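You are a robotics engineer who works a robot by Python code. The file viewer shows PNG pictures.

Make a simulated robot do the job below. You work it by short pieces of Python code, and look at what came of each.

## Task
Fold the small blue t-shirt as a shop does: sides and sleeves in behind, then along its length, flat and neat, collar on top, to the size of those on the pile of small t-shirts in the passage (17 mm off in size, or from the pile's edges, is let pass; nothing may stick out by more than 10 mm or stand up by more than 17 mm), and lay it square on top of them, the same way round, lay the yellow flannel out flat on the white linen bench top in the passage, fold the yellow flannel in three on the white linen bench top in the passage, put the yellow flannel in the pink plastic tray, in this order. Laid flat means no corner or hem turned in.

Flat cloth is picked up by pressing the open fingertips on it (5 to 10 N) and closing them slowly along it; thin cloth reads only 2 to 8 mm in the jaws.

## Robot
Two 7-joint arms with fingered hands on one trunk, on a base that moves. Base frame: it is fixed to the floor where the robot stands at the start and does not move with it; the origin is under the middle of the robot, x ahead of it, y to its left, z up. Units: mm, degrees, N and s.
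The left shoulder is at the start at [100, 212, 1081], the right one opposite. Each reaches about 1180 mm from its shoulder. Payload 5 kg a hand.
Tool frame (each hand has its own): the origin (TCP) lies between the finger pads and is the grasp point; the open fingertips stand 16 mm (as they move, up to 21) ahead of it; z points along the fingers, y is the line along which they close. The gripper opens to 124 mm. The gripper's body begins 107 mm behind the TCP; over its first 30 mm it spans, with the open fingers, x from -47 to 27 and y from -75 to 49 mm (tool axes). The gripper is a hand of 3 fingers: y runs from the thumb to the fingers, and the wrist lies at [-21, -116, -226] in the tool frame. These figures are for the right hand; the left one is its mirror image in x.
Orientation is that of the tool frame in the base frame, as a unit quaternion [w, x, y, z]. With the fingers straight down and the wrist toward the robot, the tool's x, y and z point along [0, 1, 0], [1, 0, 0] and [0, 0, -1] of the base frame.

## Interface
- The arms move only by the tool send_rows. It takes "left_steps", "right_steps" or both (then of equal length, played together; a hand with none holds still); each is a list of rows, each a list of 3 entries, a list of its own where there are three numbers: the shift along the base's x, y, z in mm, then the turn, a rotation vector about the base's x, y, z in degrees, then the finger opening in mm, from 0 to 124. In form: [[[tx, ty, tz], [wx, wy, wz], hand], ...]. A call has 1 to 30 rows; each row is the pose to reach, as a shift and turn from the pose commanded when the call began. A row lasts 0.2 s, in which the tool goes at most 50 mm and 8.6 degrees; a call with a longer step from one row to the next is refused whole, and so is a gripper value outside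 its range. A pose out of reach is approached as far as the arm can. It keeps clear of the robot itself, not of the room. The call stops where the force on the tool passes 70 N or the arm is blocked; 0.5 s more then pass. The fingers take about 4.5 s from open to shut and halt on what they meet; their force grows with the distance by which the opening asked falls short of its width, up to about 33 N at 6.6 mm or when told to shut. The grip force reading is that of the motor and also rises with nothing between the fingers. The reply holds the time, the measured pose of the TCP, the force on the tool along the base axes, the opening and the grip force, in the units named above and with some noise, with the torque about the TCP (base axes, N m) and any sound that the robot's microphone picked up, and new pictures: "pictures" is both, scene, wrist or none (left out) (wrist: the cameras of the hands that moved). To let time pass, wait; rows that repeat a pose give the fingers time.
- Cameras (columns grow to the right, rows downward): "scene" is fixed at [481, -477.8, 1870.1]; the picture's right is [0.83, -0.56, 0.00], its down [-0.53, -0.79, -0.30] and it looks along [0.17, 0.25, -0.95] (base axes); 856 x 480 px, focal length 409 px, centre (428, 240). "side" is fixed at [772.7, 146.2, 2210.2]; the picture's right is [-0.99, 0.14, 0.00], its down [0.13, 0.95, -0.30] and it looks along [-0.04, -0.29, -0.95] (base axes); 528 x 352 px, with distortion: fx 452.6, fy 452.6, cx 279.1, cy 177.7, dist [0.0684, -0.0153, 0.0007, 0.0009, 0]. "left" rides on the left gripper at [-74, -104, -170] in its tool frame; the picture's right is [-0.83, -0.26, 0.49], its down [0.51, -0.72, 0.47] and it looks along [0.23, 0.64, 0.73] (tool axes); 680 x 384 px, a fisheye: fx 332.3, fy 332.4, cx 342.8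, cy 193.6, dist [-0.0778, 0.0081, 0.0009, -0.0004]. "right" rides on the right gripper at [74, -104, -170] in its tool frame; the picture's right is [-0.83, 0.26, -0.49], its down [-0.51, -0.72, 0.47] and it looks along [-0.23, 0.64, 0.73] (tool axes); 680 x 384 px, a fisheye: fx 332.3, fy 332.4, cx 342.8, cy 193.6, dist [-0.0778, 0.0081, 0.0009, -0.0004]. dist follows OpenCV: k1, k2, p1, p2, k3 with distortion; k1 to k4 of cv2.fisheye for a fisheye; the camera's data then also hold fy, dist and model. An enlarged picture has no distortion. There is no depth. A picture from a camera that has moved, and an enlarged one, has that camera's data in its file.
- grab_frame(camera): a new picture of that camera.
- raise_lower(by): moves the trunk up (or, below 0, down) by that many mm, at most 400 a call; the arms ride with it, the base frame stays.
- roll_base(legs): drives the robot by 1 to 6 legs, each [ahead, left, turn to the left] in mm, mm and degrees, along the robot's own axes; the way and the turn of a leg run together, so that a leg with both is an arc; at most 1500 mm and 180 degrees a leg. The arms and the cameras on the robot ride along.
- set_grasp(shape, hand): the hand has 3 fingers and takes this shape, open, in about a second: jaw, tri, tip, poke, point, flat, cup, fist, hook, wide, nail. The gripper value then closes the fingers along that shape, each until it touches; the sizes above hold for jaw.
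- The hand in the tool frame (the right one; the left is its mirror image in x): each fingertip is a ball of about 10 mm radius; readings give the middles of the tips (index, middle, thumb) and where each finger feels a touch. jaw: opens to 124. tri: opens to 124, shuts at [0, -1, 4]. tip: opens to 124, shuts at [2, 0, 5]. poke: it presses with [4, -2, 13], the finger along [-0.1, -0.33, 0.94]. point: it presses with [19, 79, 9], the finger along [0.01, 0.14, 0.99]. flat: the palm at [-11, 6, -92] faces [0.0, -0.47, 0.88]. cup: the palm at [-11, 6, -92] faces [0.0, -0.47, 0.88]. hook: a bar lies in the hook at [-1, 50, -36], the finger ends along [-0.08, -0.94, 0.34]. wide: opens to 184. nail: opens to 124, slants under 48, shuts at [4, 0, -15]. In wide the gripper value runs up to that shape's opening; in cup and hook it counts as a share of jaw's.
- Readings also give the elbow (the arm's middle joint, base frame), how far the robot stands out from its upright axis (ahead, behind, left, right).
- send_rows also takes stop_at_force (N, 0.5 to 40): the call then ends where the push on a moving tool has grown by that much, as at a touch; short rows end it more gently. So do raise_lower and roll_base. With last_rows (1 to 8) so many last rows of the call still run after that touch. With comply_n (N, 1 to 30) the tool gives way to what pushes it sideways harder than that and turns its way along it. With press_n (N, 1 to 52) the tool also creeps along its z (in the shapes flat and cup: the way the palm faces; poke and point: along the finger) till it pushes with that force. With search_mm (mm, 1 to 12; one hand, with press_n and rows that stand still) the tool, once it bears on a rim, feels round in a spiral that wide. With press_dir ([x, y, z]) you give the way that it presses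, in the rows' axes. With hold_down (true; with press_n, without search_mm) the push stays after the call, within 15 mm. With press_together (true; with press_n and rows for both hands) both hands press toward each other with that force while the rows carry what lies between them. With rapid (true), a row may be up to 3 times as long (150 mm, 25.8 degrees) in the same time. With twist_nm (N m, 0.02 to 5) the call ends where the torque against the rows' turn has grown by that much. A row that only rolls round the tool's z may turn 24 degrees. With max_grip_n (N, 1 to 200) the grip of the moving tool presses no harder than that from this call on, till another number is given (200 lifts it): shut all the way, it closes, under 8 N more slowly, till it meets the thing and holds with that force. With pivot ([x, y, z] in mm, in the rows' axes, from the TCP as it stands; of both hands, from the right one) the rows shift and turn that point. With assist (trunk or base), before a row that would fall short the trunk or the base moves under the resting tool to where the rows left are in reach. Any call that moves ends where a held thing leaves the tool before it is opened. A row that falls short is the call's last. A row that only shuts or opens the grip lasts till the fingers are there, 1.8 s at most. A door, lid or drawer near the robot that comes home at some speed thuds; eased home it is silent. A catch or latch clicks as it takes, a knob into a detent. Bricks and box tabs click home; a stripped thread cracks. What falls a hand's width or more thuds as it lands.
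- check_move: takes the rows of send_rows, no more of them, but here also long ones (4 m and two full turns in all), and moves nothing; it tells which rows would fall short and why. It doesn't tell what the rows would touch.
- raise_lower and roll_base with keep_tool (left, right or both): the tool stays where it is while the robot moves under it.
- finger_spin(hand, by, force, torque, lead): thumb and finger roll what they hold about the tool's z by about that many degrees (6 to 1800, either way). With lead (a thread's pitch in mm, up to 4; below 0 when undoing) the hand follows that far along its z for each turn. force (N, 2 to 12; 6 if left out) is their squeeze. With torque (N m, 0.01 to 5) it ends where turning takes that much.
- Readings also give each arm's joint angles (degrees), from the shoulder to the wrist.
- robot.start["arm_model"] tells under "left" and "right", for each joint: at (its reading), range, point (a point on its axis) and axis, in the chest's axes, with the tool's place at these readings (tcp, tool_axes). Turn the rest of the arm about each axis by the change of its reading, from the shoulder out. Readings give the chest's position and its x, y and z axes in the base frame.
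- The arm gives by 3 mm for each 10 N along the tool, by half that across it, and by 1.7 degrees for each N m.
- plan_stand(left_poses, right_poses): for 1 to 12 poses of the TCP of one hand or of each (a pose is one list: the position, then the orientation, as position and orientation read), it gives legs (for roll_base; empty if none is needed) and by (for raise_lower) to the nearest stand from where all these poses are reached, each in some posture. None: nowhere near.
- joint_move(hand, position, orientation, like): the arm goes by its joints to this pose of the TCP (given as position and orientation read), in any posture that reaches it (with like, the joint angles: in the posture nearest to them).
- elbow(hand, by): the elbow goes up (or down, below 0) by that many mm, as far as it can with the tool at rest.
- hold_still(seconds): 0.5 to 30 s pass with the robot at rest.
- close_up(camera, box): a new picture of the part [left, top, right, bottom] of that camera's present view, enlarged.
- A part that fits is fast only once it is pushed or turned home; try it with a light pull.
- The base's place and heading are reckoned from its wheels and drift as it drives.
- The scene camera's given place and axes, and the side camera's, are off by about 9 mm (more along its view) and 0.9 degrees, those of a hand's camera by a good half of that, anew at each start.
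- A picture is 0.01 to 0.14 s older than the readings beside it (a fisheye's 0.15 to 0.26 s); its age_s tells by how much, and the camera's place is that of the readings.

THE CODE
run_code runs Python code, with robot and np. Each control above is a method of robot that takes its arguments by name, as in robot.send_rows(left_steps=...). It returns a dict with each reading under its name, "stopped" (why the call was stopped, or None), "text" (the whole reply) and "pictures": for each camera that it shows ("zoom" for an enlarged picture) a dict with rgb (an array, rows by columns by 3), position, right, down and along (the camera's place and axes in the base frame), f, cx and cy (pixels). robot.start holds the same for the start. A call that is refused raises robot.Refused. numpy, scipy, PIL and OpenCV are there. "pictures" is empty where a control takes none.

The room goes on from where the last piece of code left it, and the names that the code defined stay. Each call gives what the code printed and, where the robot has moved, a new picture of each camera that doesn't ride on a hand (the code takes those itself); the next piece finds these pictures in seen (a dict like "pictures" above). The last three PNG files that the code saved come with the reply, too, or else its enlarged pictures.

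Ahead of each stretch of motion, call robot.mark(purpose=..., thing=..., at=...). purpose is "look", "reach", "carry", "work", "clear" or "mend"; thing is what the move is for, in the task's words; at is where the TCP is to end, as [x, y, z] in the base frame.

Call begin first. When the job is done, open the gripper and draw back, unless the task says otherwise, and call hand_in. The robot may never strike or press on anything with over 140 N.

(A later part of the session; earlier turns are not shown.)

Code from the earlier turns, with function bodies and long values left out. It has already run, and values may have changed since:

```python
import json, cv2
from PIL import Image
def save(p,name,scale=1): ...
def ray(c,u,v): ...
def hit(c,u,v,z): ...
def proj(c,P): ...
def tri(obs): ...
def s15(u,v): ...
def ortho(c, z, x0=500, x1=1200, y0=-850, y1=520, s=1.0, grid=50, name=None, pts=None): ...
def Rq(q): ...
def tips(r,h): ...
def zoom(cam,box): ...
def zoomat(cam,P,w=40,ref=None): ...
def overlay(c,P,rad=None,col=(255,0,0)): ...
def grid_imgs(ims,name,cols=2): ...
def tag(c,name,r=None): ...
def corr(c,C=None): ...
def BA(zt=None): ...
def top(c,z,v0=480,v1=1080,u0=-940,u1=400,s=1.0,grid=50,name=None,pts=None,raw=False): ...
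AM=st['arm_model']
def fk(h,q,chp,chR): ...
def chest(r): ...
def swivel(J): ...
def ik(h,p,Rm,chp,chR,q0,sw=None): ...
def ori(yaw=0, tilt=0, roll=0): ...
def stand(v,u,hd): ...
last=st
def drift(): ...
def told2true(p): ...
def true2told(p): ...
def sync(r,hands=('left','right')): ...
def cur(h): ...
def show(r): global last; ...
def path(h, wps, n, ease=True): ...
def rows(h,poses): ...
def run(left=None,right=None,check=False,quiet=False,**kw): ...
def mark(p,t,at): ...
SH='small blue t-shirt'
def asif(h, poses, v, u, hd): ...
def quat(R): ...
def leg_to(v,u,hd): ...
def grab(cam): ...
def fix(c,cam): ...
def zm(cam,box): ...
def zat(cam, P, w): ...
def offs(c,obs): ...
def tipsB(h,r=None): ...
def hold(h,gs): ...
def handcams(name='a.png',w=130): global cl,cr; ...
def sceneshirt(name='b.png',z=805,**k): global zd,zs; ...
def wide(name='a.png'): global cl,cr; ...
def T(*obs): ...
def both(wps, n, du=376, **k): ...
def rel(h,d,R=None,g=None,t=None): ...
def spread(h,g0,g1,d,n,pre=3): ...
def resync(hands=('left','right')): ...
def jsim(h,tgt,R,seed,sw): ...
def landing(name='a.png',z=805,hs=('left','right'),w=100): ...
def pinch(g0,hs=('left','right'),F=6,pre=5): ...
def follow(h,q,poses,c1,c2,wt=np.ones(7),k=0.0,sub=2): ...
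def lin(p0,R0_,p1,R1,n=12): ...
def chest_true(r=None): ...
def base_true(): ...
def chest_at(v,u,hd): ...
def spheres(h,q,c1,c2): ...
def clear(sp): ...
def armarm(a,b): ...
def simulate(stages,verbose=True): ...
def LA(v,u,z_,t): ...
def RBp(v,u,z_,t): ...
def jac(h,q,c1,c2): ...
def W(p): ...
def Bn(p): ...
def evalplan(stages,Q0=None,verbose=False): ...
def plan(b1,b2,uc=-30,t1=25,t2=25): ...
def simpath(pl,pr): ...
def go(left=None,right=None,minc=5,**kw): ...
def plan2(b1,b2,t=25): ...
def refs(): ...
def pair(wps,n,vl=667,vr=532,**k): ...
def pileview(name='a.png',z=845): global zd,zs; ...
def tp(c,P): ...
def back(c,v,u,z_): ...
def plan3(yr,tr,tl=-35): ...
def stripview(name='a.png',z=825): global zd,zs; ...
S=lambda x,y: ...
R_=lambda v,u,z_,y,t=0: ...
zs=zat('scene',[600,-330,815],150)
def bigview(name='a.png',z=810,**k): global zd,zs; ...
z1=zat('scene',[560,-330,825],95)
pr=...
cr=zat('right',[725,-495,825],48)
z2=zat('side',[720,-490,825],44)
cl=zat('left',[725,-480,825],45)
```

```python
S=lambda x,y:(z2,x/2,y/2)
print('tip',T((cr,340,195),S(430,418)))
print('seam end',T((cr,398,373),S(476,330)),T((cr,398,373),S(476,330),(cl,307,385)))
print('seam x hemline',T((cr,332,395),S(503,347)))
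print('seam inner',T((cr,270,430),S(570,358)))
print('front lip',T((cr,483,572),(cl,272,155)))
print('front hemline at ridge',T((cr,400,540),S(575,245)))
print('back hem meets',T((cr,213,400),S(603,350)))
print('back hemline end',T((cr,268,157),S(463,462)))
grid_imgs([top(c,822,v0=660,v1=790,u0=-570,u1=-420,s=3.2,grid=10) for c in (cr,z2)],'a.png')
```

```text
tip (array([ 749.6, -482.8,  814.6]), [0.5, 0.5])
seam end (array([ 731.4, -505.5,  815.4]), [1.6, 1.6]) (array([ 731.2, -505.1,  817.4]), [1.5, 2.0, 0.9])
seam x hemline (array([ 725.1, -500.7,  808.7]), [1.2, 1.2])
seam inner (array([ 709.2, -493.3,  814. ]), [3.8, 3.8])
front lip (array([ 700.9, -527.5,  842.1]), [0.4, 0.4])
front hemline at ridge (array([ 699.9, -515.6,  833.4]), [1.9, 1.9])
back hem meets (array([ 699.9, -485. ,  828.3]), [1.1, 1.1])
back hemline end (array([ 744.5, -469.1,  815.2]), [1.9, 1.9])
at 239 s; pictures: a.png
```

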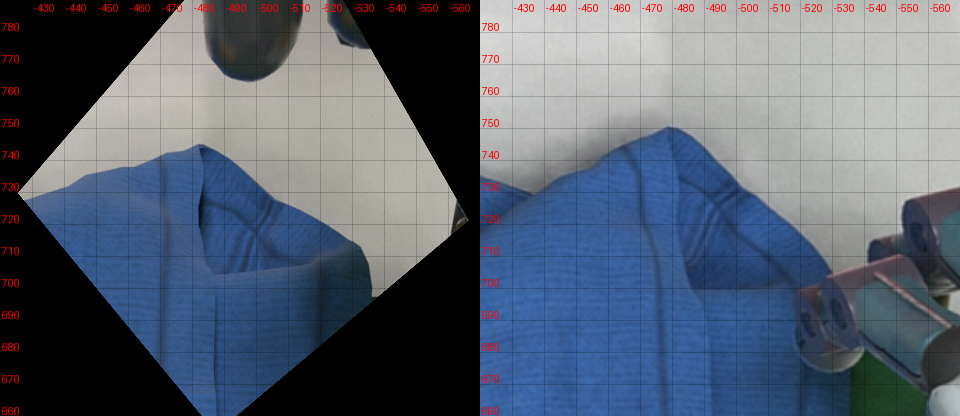

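```python
for y in (-10,-20,-30):
    s2=[dict(name='pre',right=R_(735,-506,880,y,0)),dict(name='pinch',right=R_(735,-506,815,y,0)),dict(name='pull',right=R_(745,-560,850,y+5,0)),dict(name='up',right=R_(688,-560,910,0,0)),dict(name='in',right=R_(615,-560,865,10,0))]
    w2,e2,Q2=evalplan(s2[:2]);print(y,w2,e2,Q2['right'].round(),evalplan(s2[2:],Q0=Q2)[:2])
print(np.array(AM['right']['range']).T)
mark('reach',SH,[735,-506,828])
pr=path('right',[([715,-505,905],ori(-6,0),34),([736,-507,865],ori(-17,0),26),([736,-507,828],ori(-18,0),26)],10)
r=go(right=pr);print(tipsB('right').round())
cr=zm('right',[230,130,450,350]);Image.fromarray(cr['rgb']).save('a.png')
z2=zat('side',[720,-490,825],44);Image.fromarray(z2['rgb']).resize((1056,708),Image.LANCZOS).save('b.png')
```

```text
-10 (39, 'pinch right thumb/pile') 0 [ 144.    5. -112.  106.   61.  -56.   86.] ((45, 'pull right thumb/pile'), 0)
-20 (39, 'pinch right thumb/pile') 0 [ 145.    3. -113.  106.   62.  -62.   96.] ((45, 'pull right thumb/pile'), 0)
-30 (39, 'pinch right thumb/pile') 0 [ 146.    0. -113.  105.   64.  -68.  105.] ((45, 'pull right thumb/pile'), 0)
[[ -66.  -23. -147.    2. -164. -115. -172.]
 [ 170.  147.  147.  144.  164.  115.  172.]]
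sim right [ 146    4 -112  106   63  -61   93] err 0 (52, 'thumb/pile')
sim arm-arm (178, 'knuck/cam')
t 242.0 stopped None
  left [ 826.1 -232.3  827.1] F [-0.2 -0.3  0.1] w 0.0 g 33.2 elb [ 589.  175. 1055.] sw 88 [-18  85  54 104 122 -77 -72]
  right [ 736.1 -506.5  829. ] F [-0.  -1.  -0.2] w 25.1 g 0.0 elb [ 363. -816. 1212.] sw -115 [ 144    4 -110  106   63  -63   91]
   {"right joints allow a turn about the tool's z of": [110.0, -220.0]}
[[ 761. -504.  823.]
 [ 752. -529.  823.]
 [ 713. -498.  825.]]
at 242 s; pictures: scene, side, a.png, b.png
```

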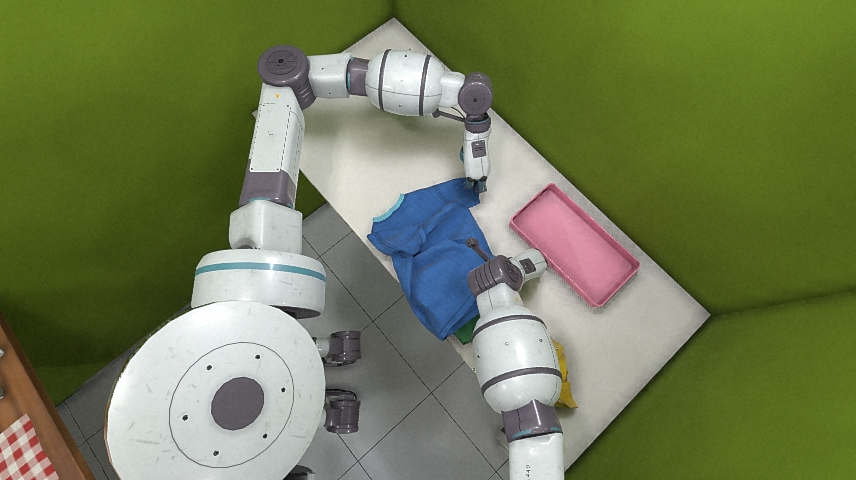

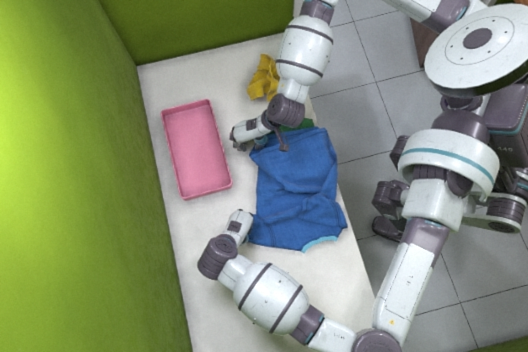

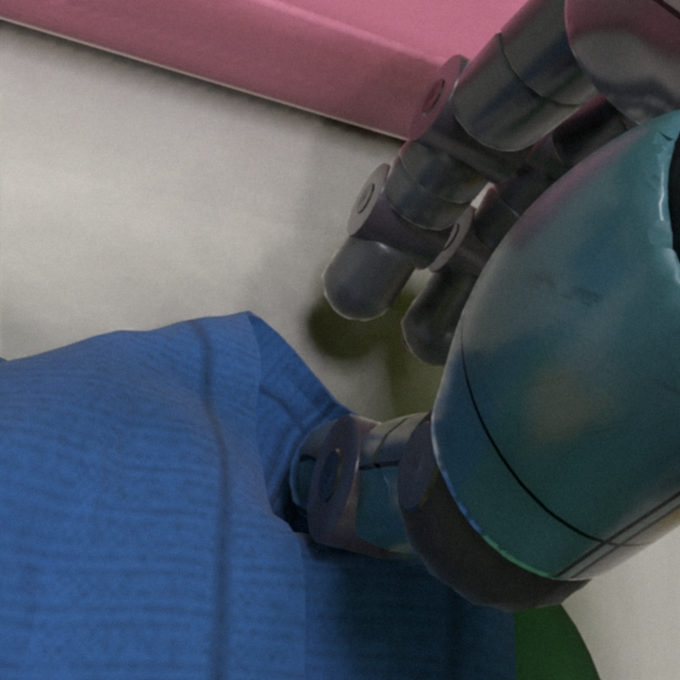

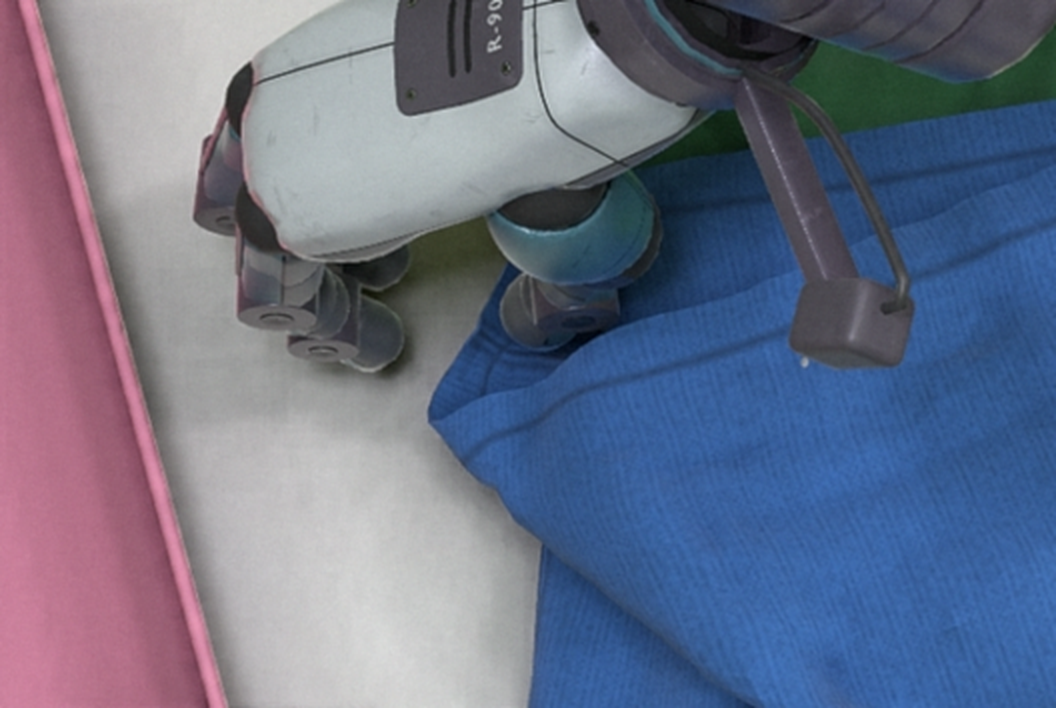

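```python
pr=path('right',[([738,-504,817],ori(-18,0),26)],2,ease=False)
r=go(right=pr)
r=pinch(26,('right',),F=5,pre=4);print(tipsB('right').round())
cr=zm('right',[230,130,450,350]);Image.fromarray(cr['rgb']).save('a.png')
z2=zat('side',[720,-490,825],44);Image.fromarray(z2['rgb']).resize((1056,708),Image.LANCZOS).save('b.png')
```

```text
sim right [ 143    4 -111  106   61  -63   92] err 0 (41, 'thumb/pile')
sim arm-arm (171, 'knuck/cam')
t 242.9 stopped None
  left [ 826.  -232.7  826.4] F [-0.6  0.3  0.1] w 0.0 g 33.4 elb [ 589.  175. 1055.] sw 88 [-18  85  54 104 122 -77 -72]
  right [ 737.8 -504.5  816.2] F [-0.5  0.3 -0.4] w 25.1 g 0.1 elb [ 367. -815. 1202.] sw -114 [ 142    4 -110  105   62  -63   92]
   {"right joints allow a turn about the tool's z of": [110.0, -220.0]}
t 246.8 stopped None
  left [ 825.5 -232.   827.1] F [-0.7  0.2  0. ] w 0.0 g 33.6 elb [ 588.  176. 1055.] sw 88 [-18  85  54 104 122 -77 -72]
  right [ 738.1 -503.3  813.4] F [-0.8 -0.7  6. ] w 3.4 g 33.0 elb [ 368. -816. 1198.] sw -114 [ 142    4 -110  106   61  -63   92]
   {'left_mean force': [-0.66, 0.1, 0.09], 'right_mean force': [-0.37, -0.02, 4.54], 'right_touch': [[10.4, 9.7, 12.4], None, None], "right joints allow a turn about the tool's z of": [110.0, -220.0]}
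[[ 751. -499.  809.]
 [ 740. -520.  810.]
 [ 735. -503.  813.]]
at 247 s; pictures: scene, side, a.png, b.png
```

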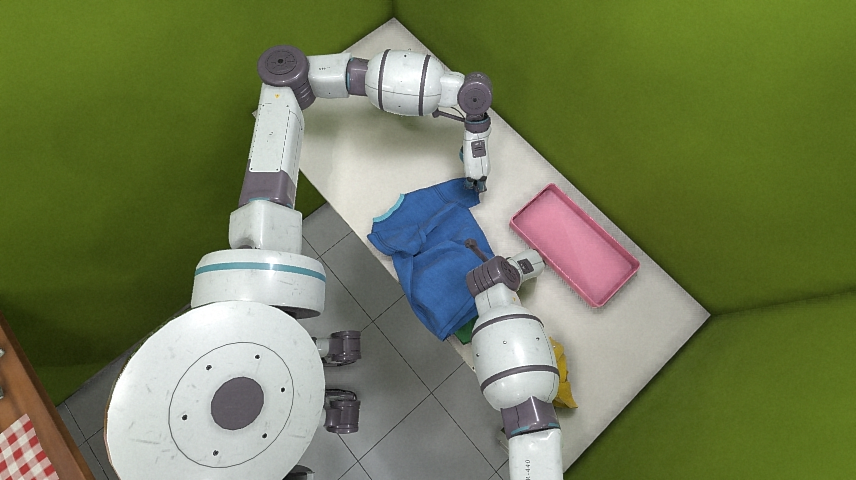

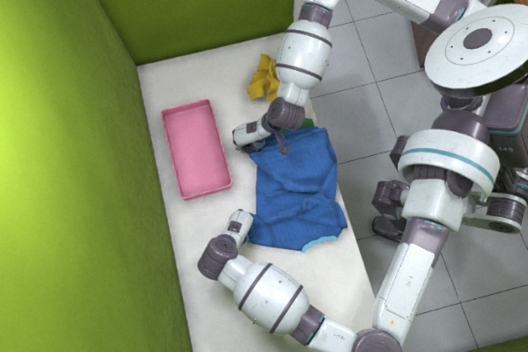

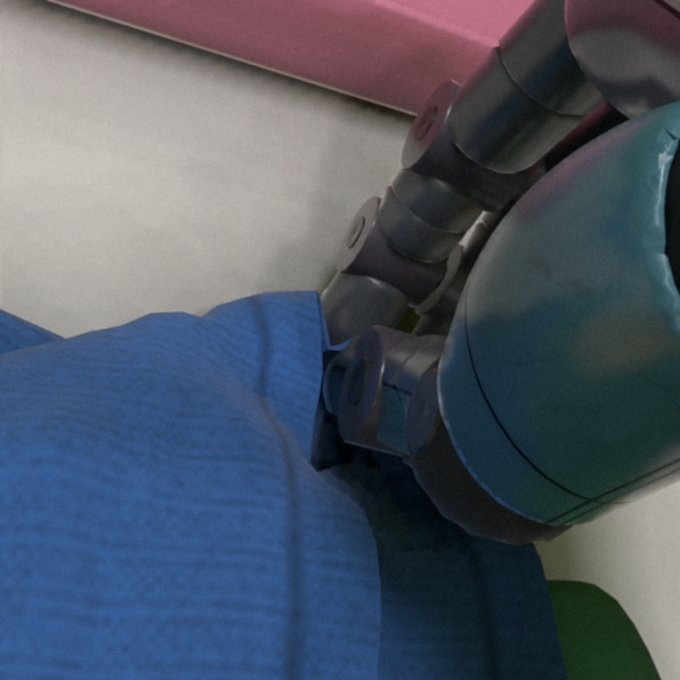

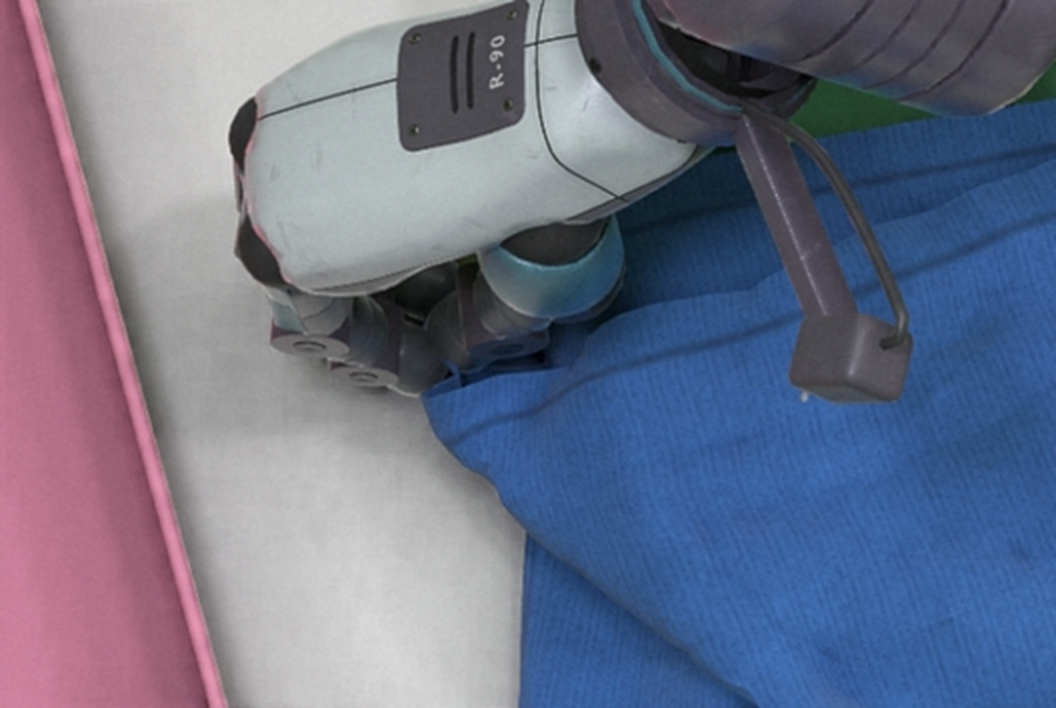

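```python
mark('work',SH,[766,-556,858])
pr=path('right',[([746,-512,838],ori(-18,0),0),([758,-535,854],ori(-20,0),0),([766,-556,858],ori(-22,0),0)],10)
r=go(right=pr)
bigview()
cr=grab('right');cl=grab('left')
grid_imgs([cv2.resize(cl['rgb'],None,fx=1.6,fy=1.6,interpolation=cv2.INTER_CUBIC),cv2.resize(cr['rgb'],None,fx=1.6,fy=1.6,interpolation=cv2.INTER_CUBIC)],'c.png',1)
```

```text
sim right [ 144    7 -109  101   66  -63   87] err 0 (40, 'thumb/pile')
sim arm-arm (171, 'knuck/cam')
t 249.3 stopped None
  left [ 826.  -232.6  826.8] F [-0.5 -0.2  0. ] w 0.0 g 32.4 elb [ 588.  176. 1054.] sw 88 [-18  85  54 104 122 -77 -72]
  right [ 765.2 -555.9  858.2] F [-0.6  1.1 -0.9] w 0.0 g 32.6 elb [ 349. -829. 1217.] sw -114 [ 144    7 -108  101   66  -64   86]
   {"right joints allow a turn about the tool's z of": [120.0, -220.0]}
at 250 s; pictures: scene, side, a.png, c.png
```

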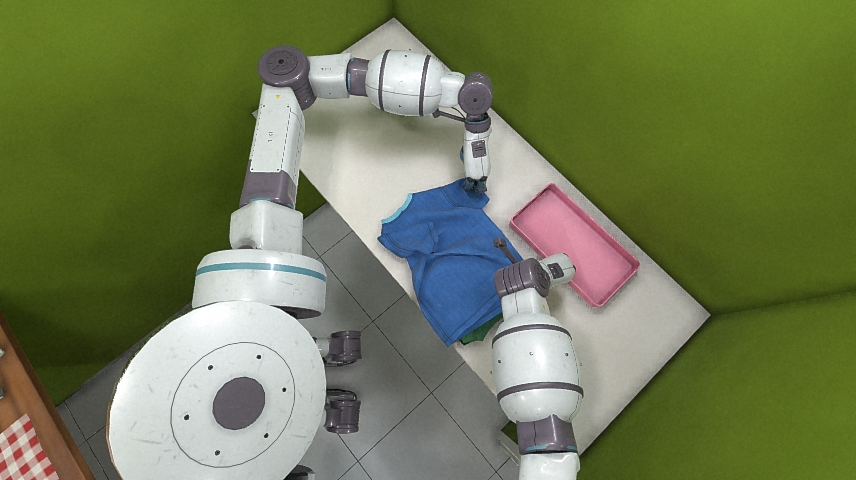

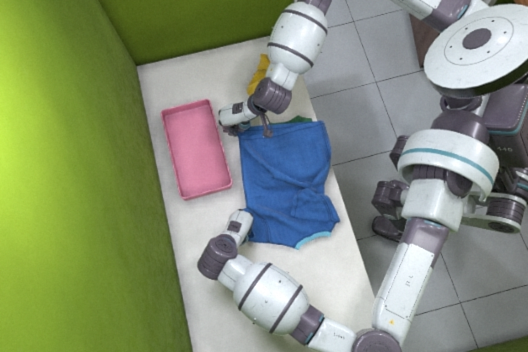

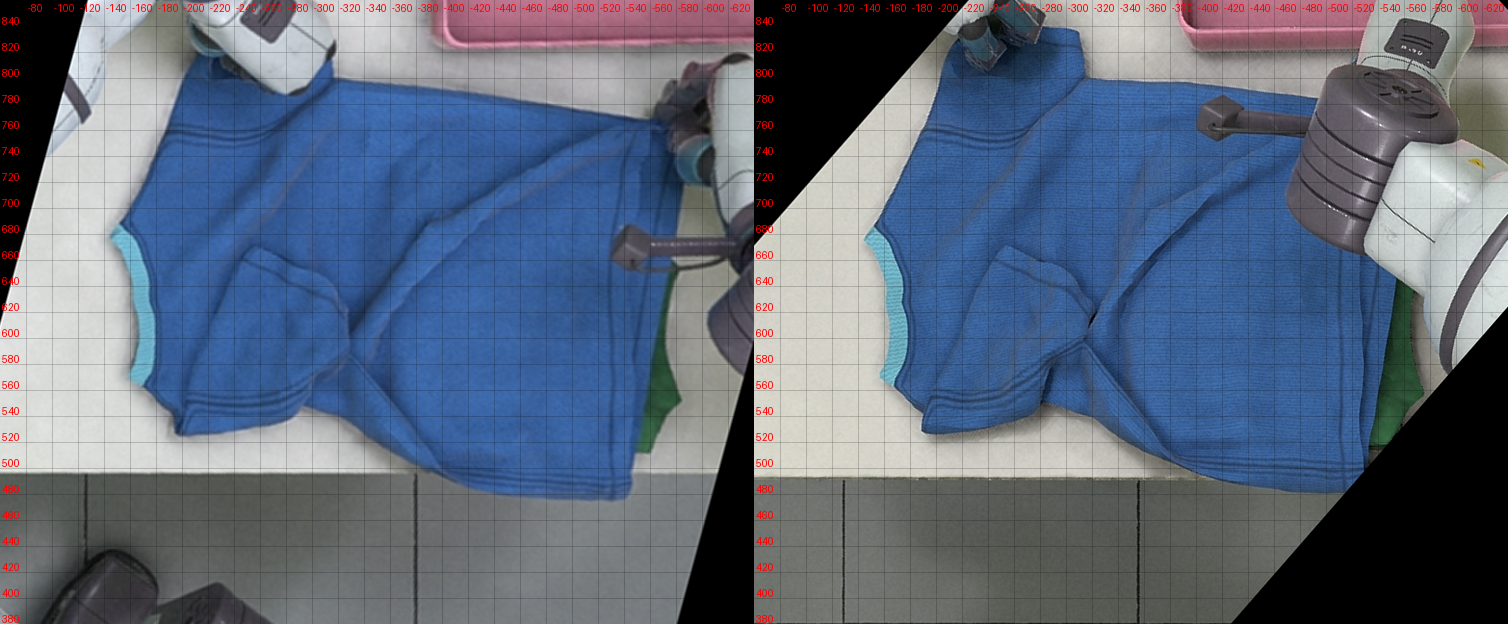

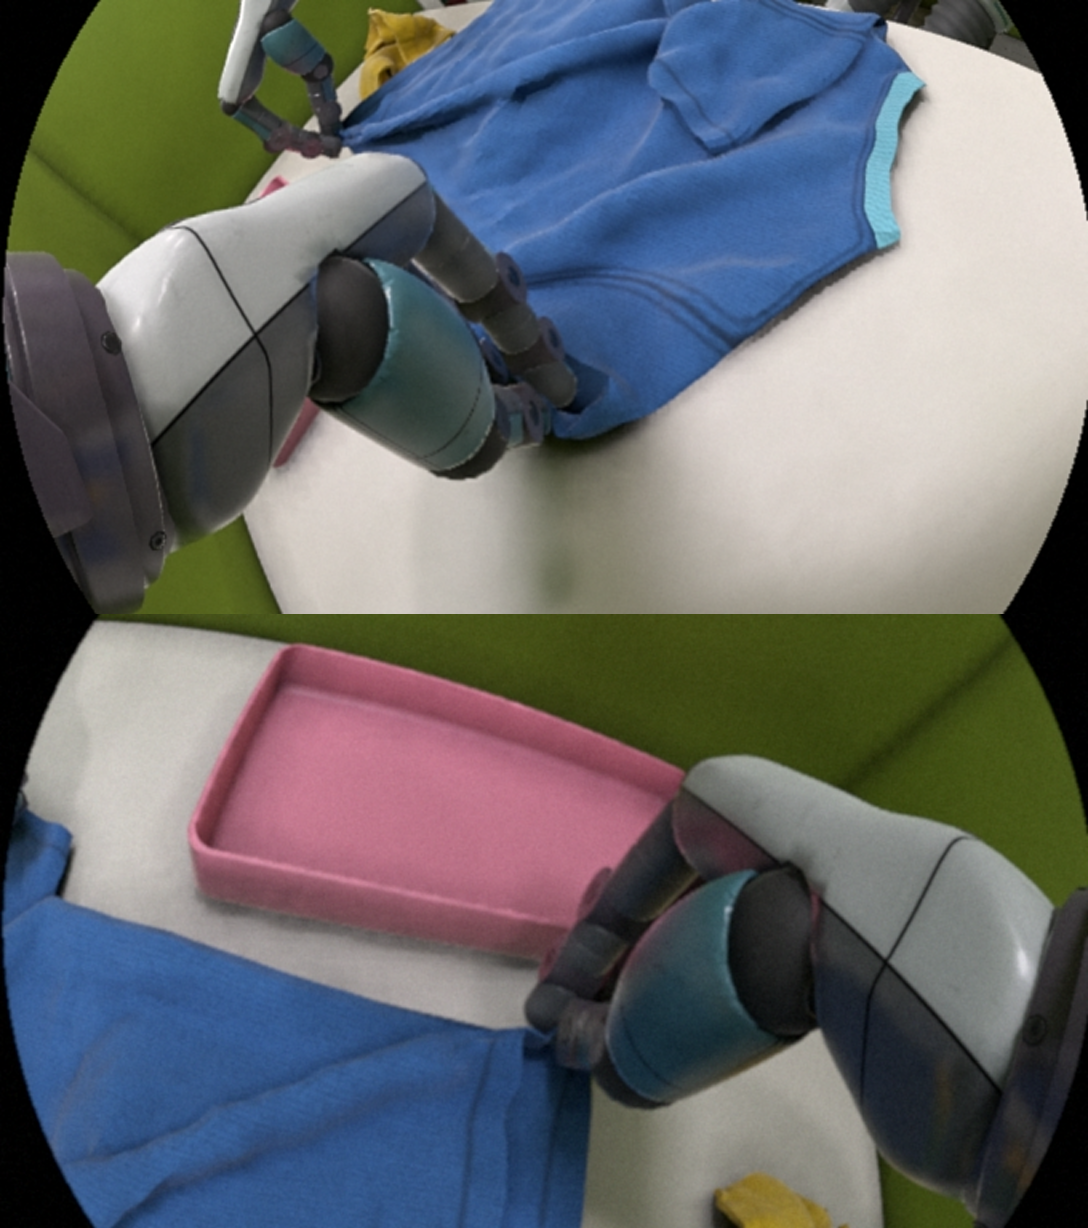

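```python
mark('work',SH,[585,-240,852])
pl=path('left',[([812,-234,875],ori(-116,2),0,1),([768,-236,917],ori(-115,5),0,2),([710,-238,930],ori(-114,9),0,3),([642,-240,903],ori(-113,12),0,4),([585,-240,852],ori(-113,14),0,5)],18)
pr=path('right',[([754,-556,888],ori(-18,0),0,1),([726,-556,912],ori(-13,0),0,2),([690,-556,920],ori(-8,0),0,3),([648,-556,902],ori(-3,0),0,4),([620,-556,866],ori(0,0),0,5)],18)
r=go(left=pl,right=pr)
bigview()
Image.fromarray(zs['rgb']).save('b.png')
cr=grab('right');cl=grab('left')
grid_imgs([cv2.resize(cl['rgb'],None,fx=1.6,fy=1.6,interpolation=cv2.INTER_CUBIC),cv2.resize(cr['rgb'],None,fx=1.6,fy=1.6,interpolation=cv2.INTER_CUBIC)],'c.png',1)
```

```text
sim left [-16  56  61 137 120 -77 -55] err 0 (54, 'elbow/Lwall')
sim right [ 146   23 -108  124   63  -56   74] err 0 (60, 'elbow/Rwall')
sim arm-arm (199, 'knuck/cam')
t 253.6 stopped None
  left [ 585.3 -240.   852.3] F [-0.8  0.   0.2] w 0.0 g 33.3 elb [409. 242. 924.] sw 71 [-17  56  61 137 121 -76 -55]
  right [ 620.3 -557.1  866.4] F [-0.1  0.5 -0.6] w 0.0 g 32.6 elb [ 245. -910. 1225.] sw -111 [ 146   22 -108  124   63  -56   74]
   {"left joints allow a turn about the tool's z of": [140.0, -30.0], "right joints allow a turn about the tool's z of": [140.0, -220.0]}
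at 254 s; pictures: scene, side, a.png, b.png, c.png
```

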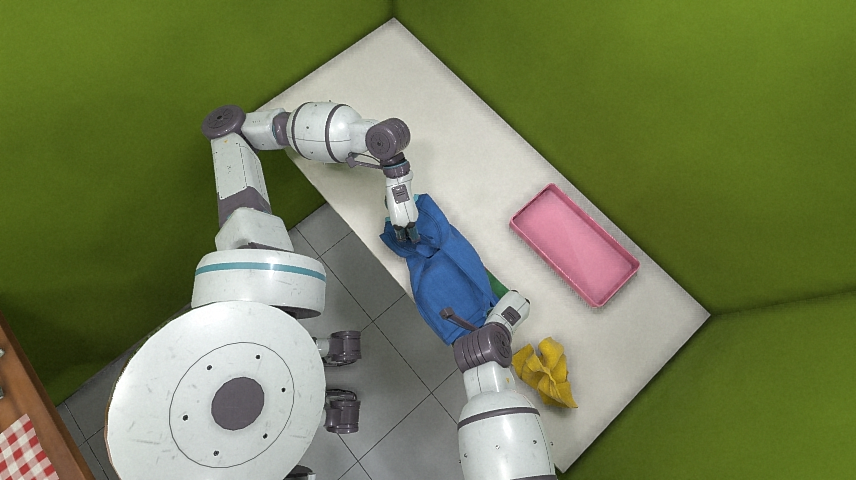

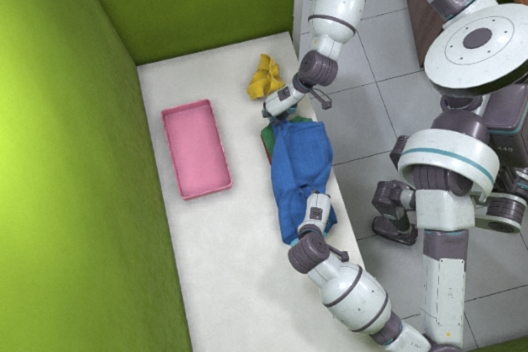

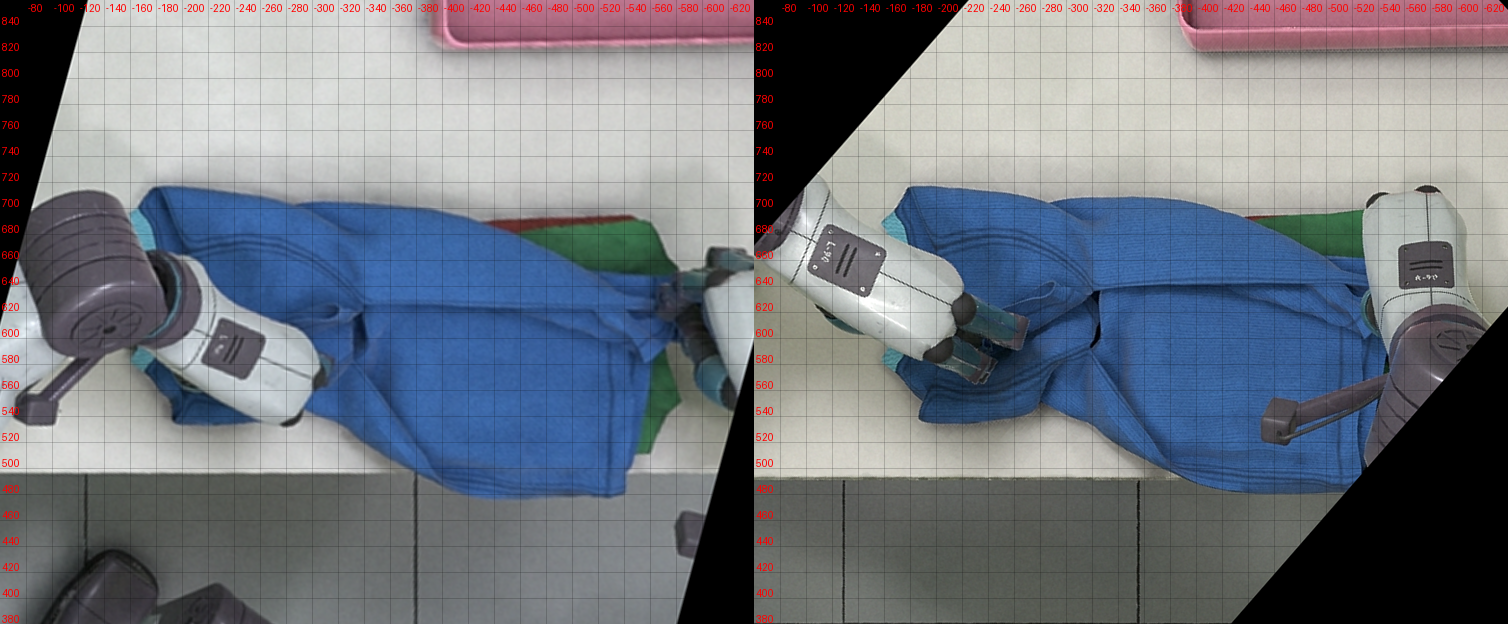

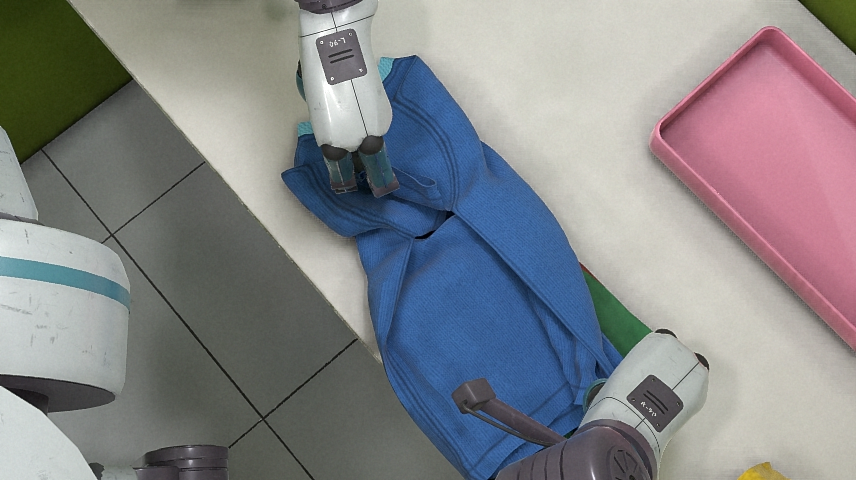

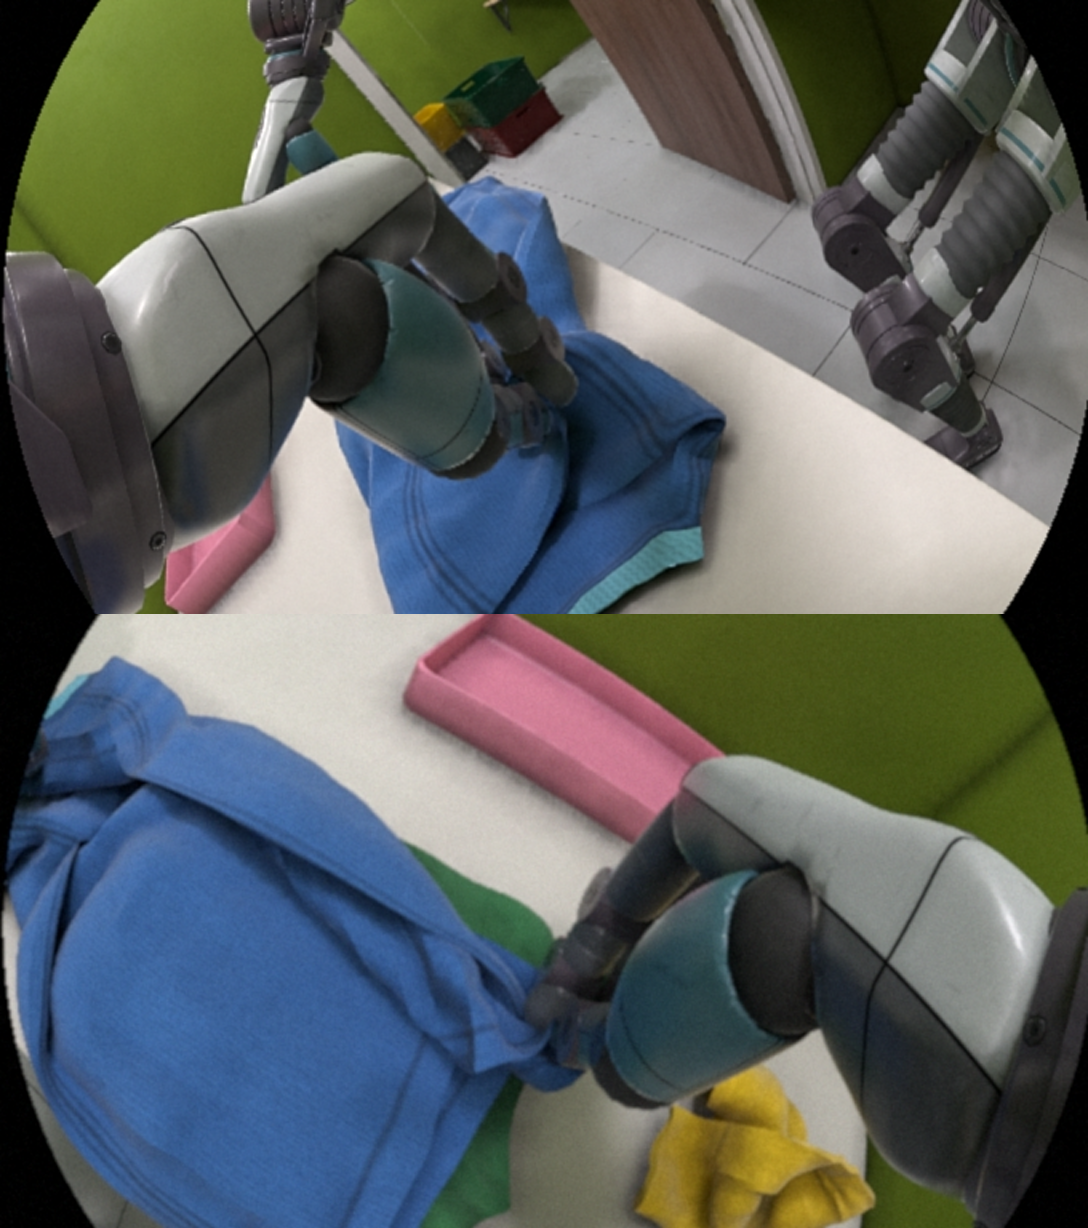

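```python
cr=zat('right',[625,-520,850],70);Image.fromarray(cr['rgb']).save('a.png')
z2=zat('side',[620,-500,850],50);Image.fromarray(z2['rgb']).resize((1056,708),Image.LANCZOS).save('b.png')
z1=zat('scene',[620,-480,850],55);Image.fromarray(z1['rgb']).save('c.png');print(tipsB('right').round())
```

```text
[[ 628. -549.  863.]
 [ 632. -574.  860.]
 [ 623. -562.  867.]]
at 254 s; pictures: a.png, b.png, c.png
```

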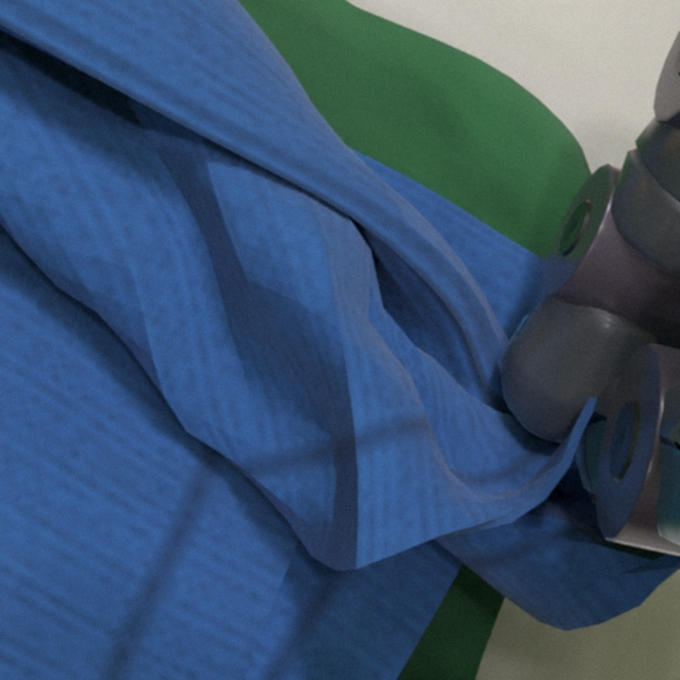

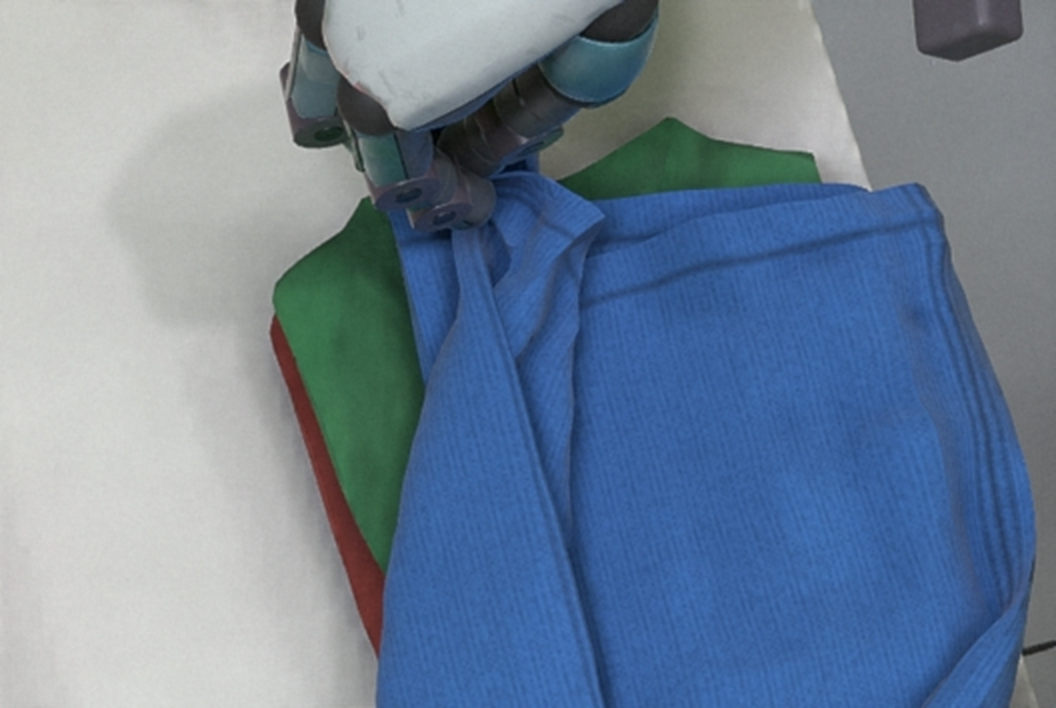

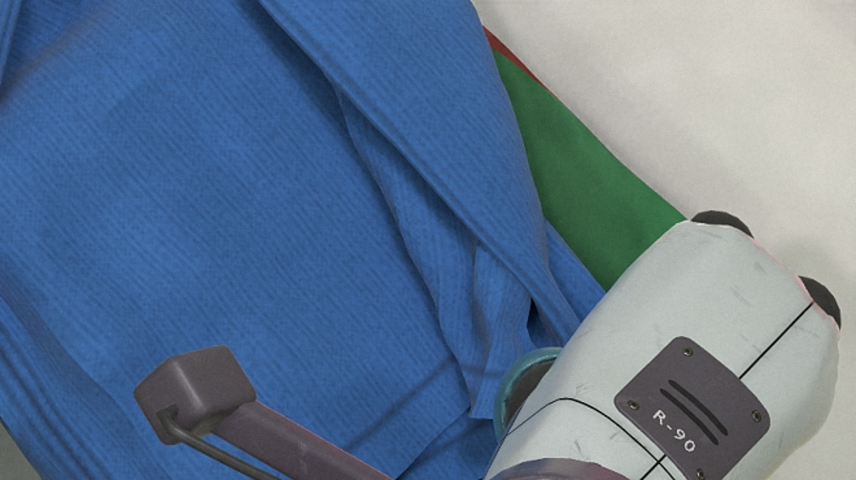

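```python
print(cur('right')[0].round(),last['clock'],np.round(last['right_joint angles']))
for yf,tf in((55,0),(70,0),(70,-10),(85,-12)):
    pr=path('right',[([655,-548,903],ori(8,0),0,1),([715,-532,900],ori(18,0),0,2),([752,-526,868],ori(0.45*yf,0),0,3),([722,-538,864],ori(0.65*yf,0.3*tf),0,3.8),([675,-552,865],ori(0.85*yf,0.7*tf),0,4.8),([628,-556,864],ori(yf,tf),0,5.8)],24)
    print(yf,tf);simpath(None,pr)
```

```text
[ 620. -557.  866.] 253.6 [ 146.   22. -108.  124.   63.  -56.   74.]
55 0
left [-17  56  61 137 121 -76 -55] err 0 (53, 'elbow/Lwall') elb [408. 242. 924.]
right [135  26 -99 110 105 -47 -16] err 0 (8, 'barrel/Rwall') elb [ 235. -937. 1141.]
arm-arm (216, 'knuck/cam')
70 0
left [-17  56  61 137 121 -76 -55] err 0 (53, 'elbow/Lwall') elb [408. 242. 924.]
right [130  24 -94 105 114 -56 -36] err 0 (0, 'barrel/Rwall') elb [ 250. -932. 1109.]
arm-arm (216, 'knuck/cam')
70 -10
left [-17  56  61 137 121 -76 -55] err 0 (53, 'elbow/Lwall') elb [408. 242. 924.]
right [135  20 -97 104 111 -60 -31] err 0 (22, 'fore0/Rwall') elb [ 278. -910. 1149.]
arm-arm (216, 'knuck/cam')
85 -12
left [-17  56  61 137 121 -76 -55] err 0 (53, 'elbow/Lwall') elb [408. 242. 924.]
right [134  17 -95 101 114 -68 -46] err 0 (24, 'fore0/Rwall') elb [ 297. -898. 1138.]
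arm-arm (214, 'knuck/knuck')
at 254 s; pictures: none, as the robot has not moved
```

```python
mark('mend',SH,[752,-528,864])
pr=path('right',[([655,-548,903],ori(12,0),0,1),([715,-533,898],ori(28,-2),0,2),([752,-528,864],ori(45,-5),0,3)],12)
r=go(right=pr)
cr=zm('right',[150,110,450,384]);Image.fromarray(cr['rgb']).save('a.png')
z2=zat('side',[660,-480,850],62);Image.fromarray(z2['rgb']).resize((1056,708),Image.LANCZOS).save('b.png')
```

```text
sim right [ 136   11 -100   91  104  -50   -8] err 0 (48, 'fore0/Rwall')
sim arm-arm (217, 'knuck/cam')
t 256.4 stopped None
  left [ 585.8 -239.9  852.3] F [-0.6  0.2  0. ] w 0.0 g 32.6 elb [409. 243. 923.] sw 71 [-16  56  62 137 121 -76 -55]
  right [ 752.1 -527.7  863.2] F [-0.3  0.2 -0.9] w 0.0 g 32.9 elb [ 338. -859. 1155.] sw -102 [ 136   11 -100   91  103  -50   -7]
   {"right joints allow a turn about the tool's z of": [180.0, -150.0]}
at 257 s; pictures: scene, side, a.png, b.png
```

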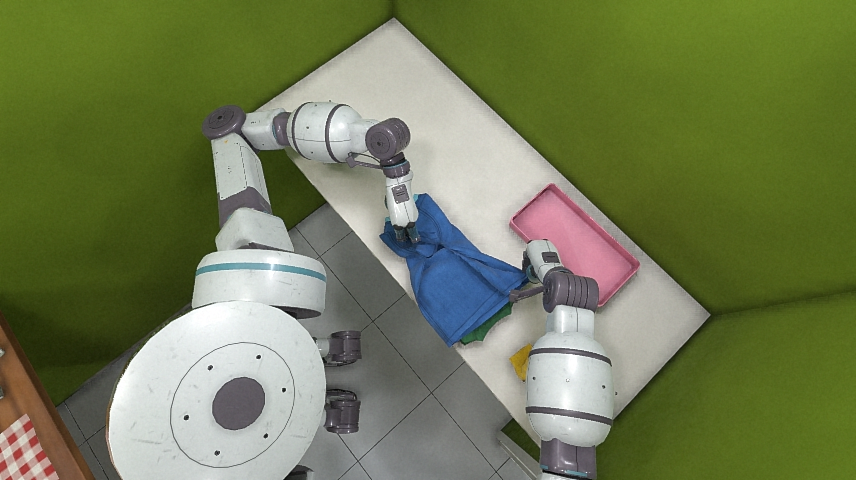

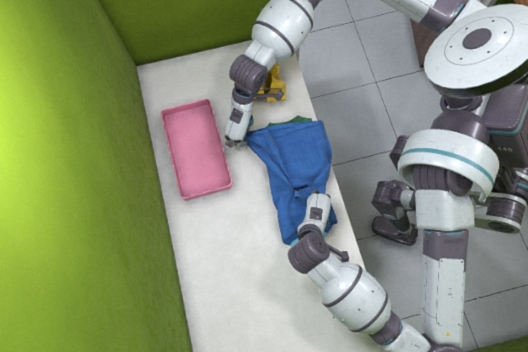

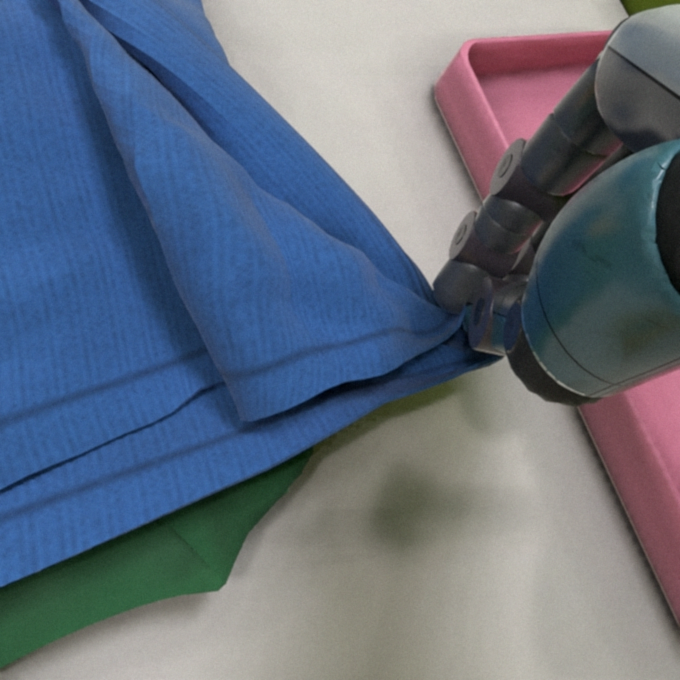

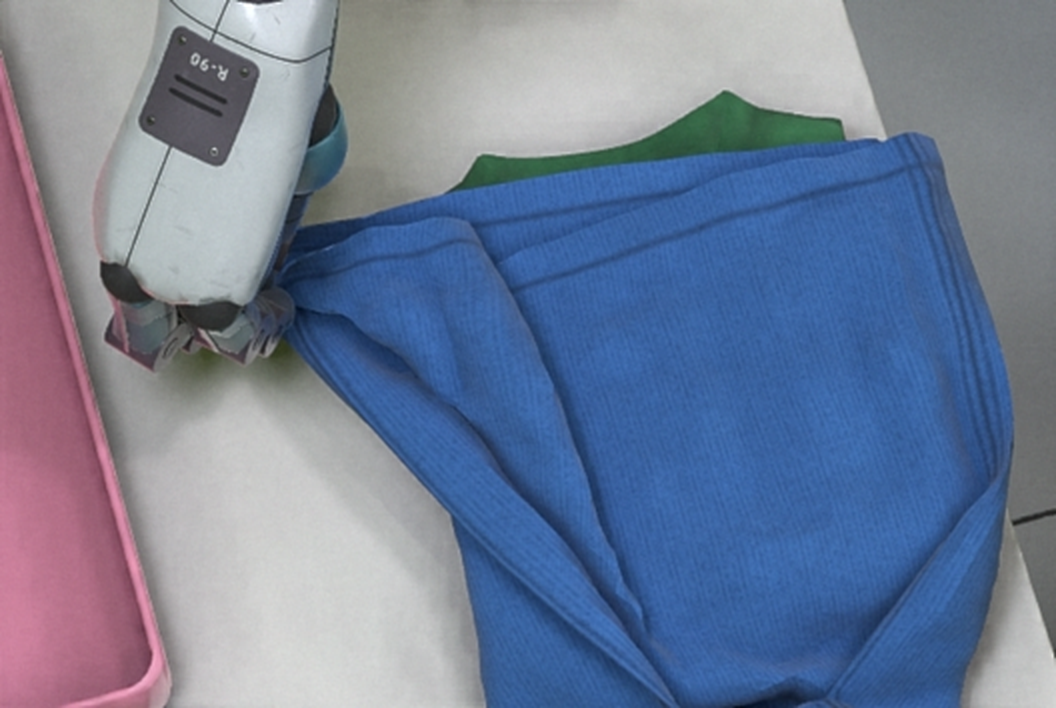

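```python
mark('work',SH,[632,-554,868])
pr=path('right',[([735,-534,848],ori(53,-6),0,1),([712,-543,850],ori(62,-8),0,2),([694,-549,868],ori(70,-10),0,3),([665,-553,872],ori(78,-11),0,4),([634,-554,868],ori(85,-12),0,5.2)],14)
r=go(right=pr)
cr=zm('right',[150,110,450,384]);Image.fromarray(cr['rgb']).save('a.png')
z2=zat('side',[640,-480,850],62);Image.fromarray(z2['rgb']).resize((1056,708),Image.LANCZOS).save('b.png')
z1=zat('scene',[640,-480,850],70);Image.fromarray(z1['rgb']).save('c.png')
```

```text
sim right [134  17 -94 100 114 -68 -46] err 0 (28, 'fore0/Rwall')
sim arm-arm (213, 'knuck/knuck')
t 260.1 stopped None
  left [ 585.6 -239.8  852.4] F [-0.5  0.1 -0.4] w 0.0 g 32.6 elb [409. 243. 923.] sw 71 [-16  56  62 137 121 -76 -55]
  right [ 633.9 -553.4  868.7] F [ 0.4  0.9 -0.8] w 0.0 g 32.6 elb [ 302. -895. 1138.] sw -97 [134  17 -95 100 114 -68 -46]
   {"right joints allow a turn about the tool's z of": [200.0, -140.0]}
at 261 s; pictures: scene, side, a.png, b.png, c.png
```

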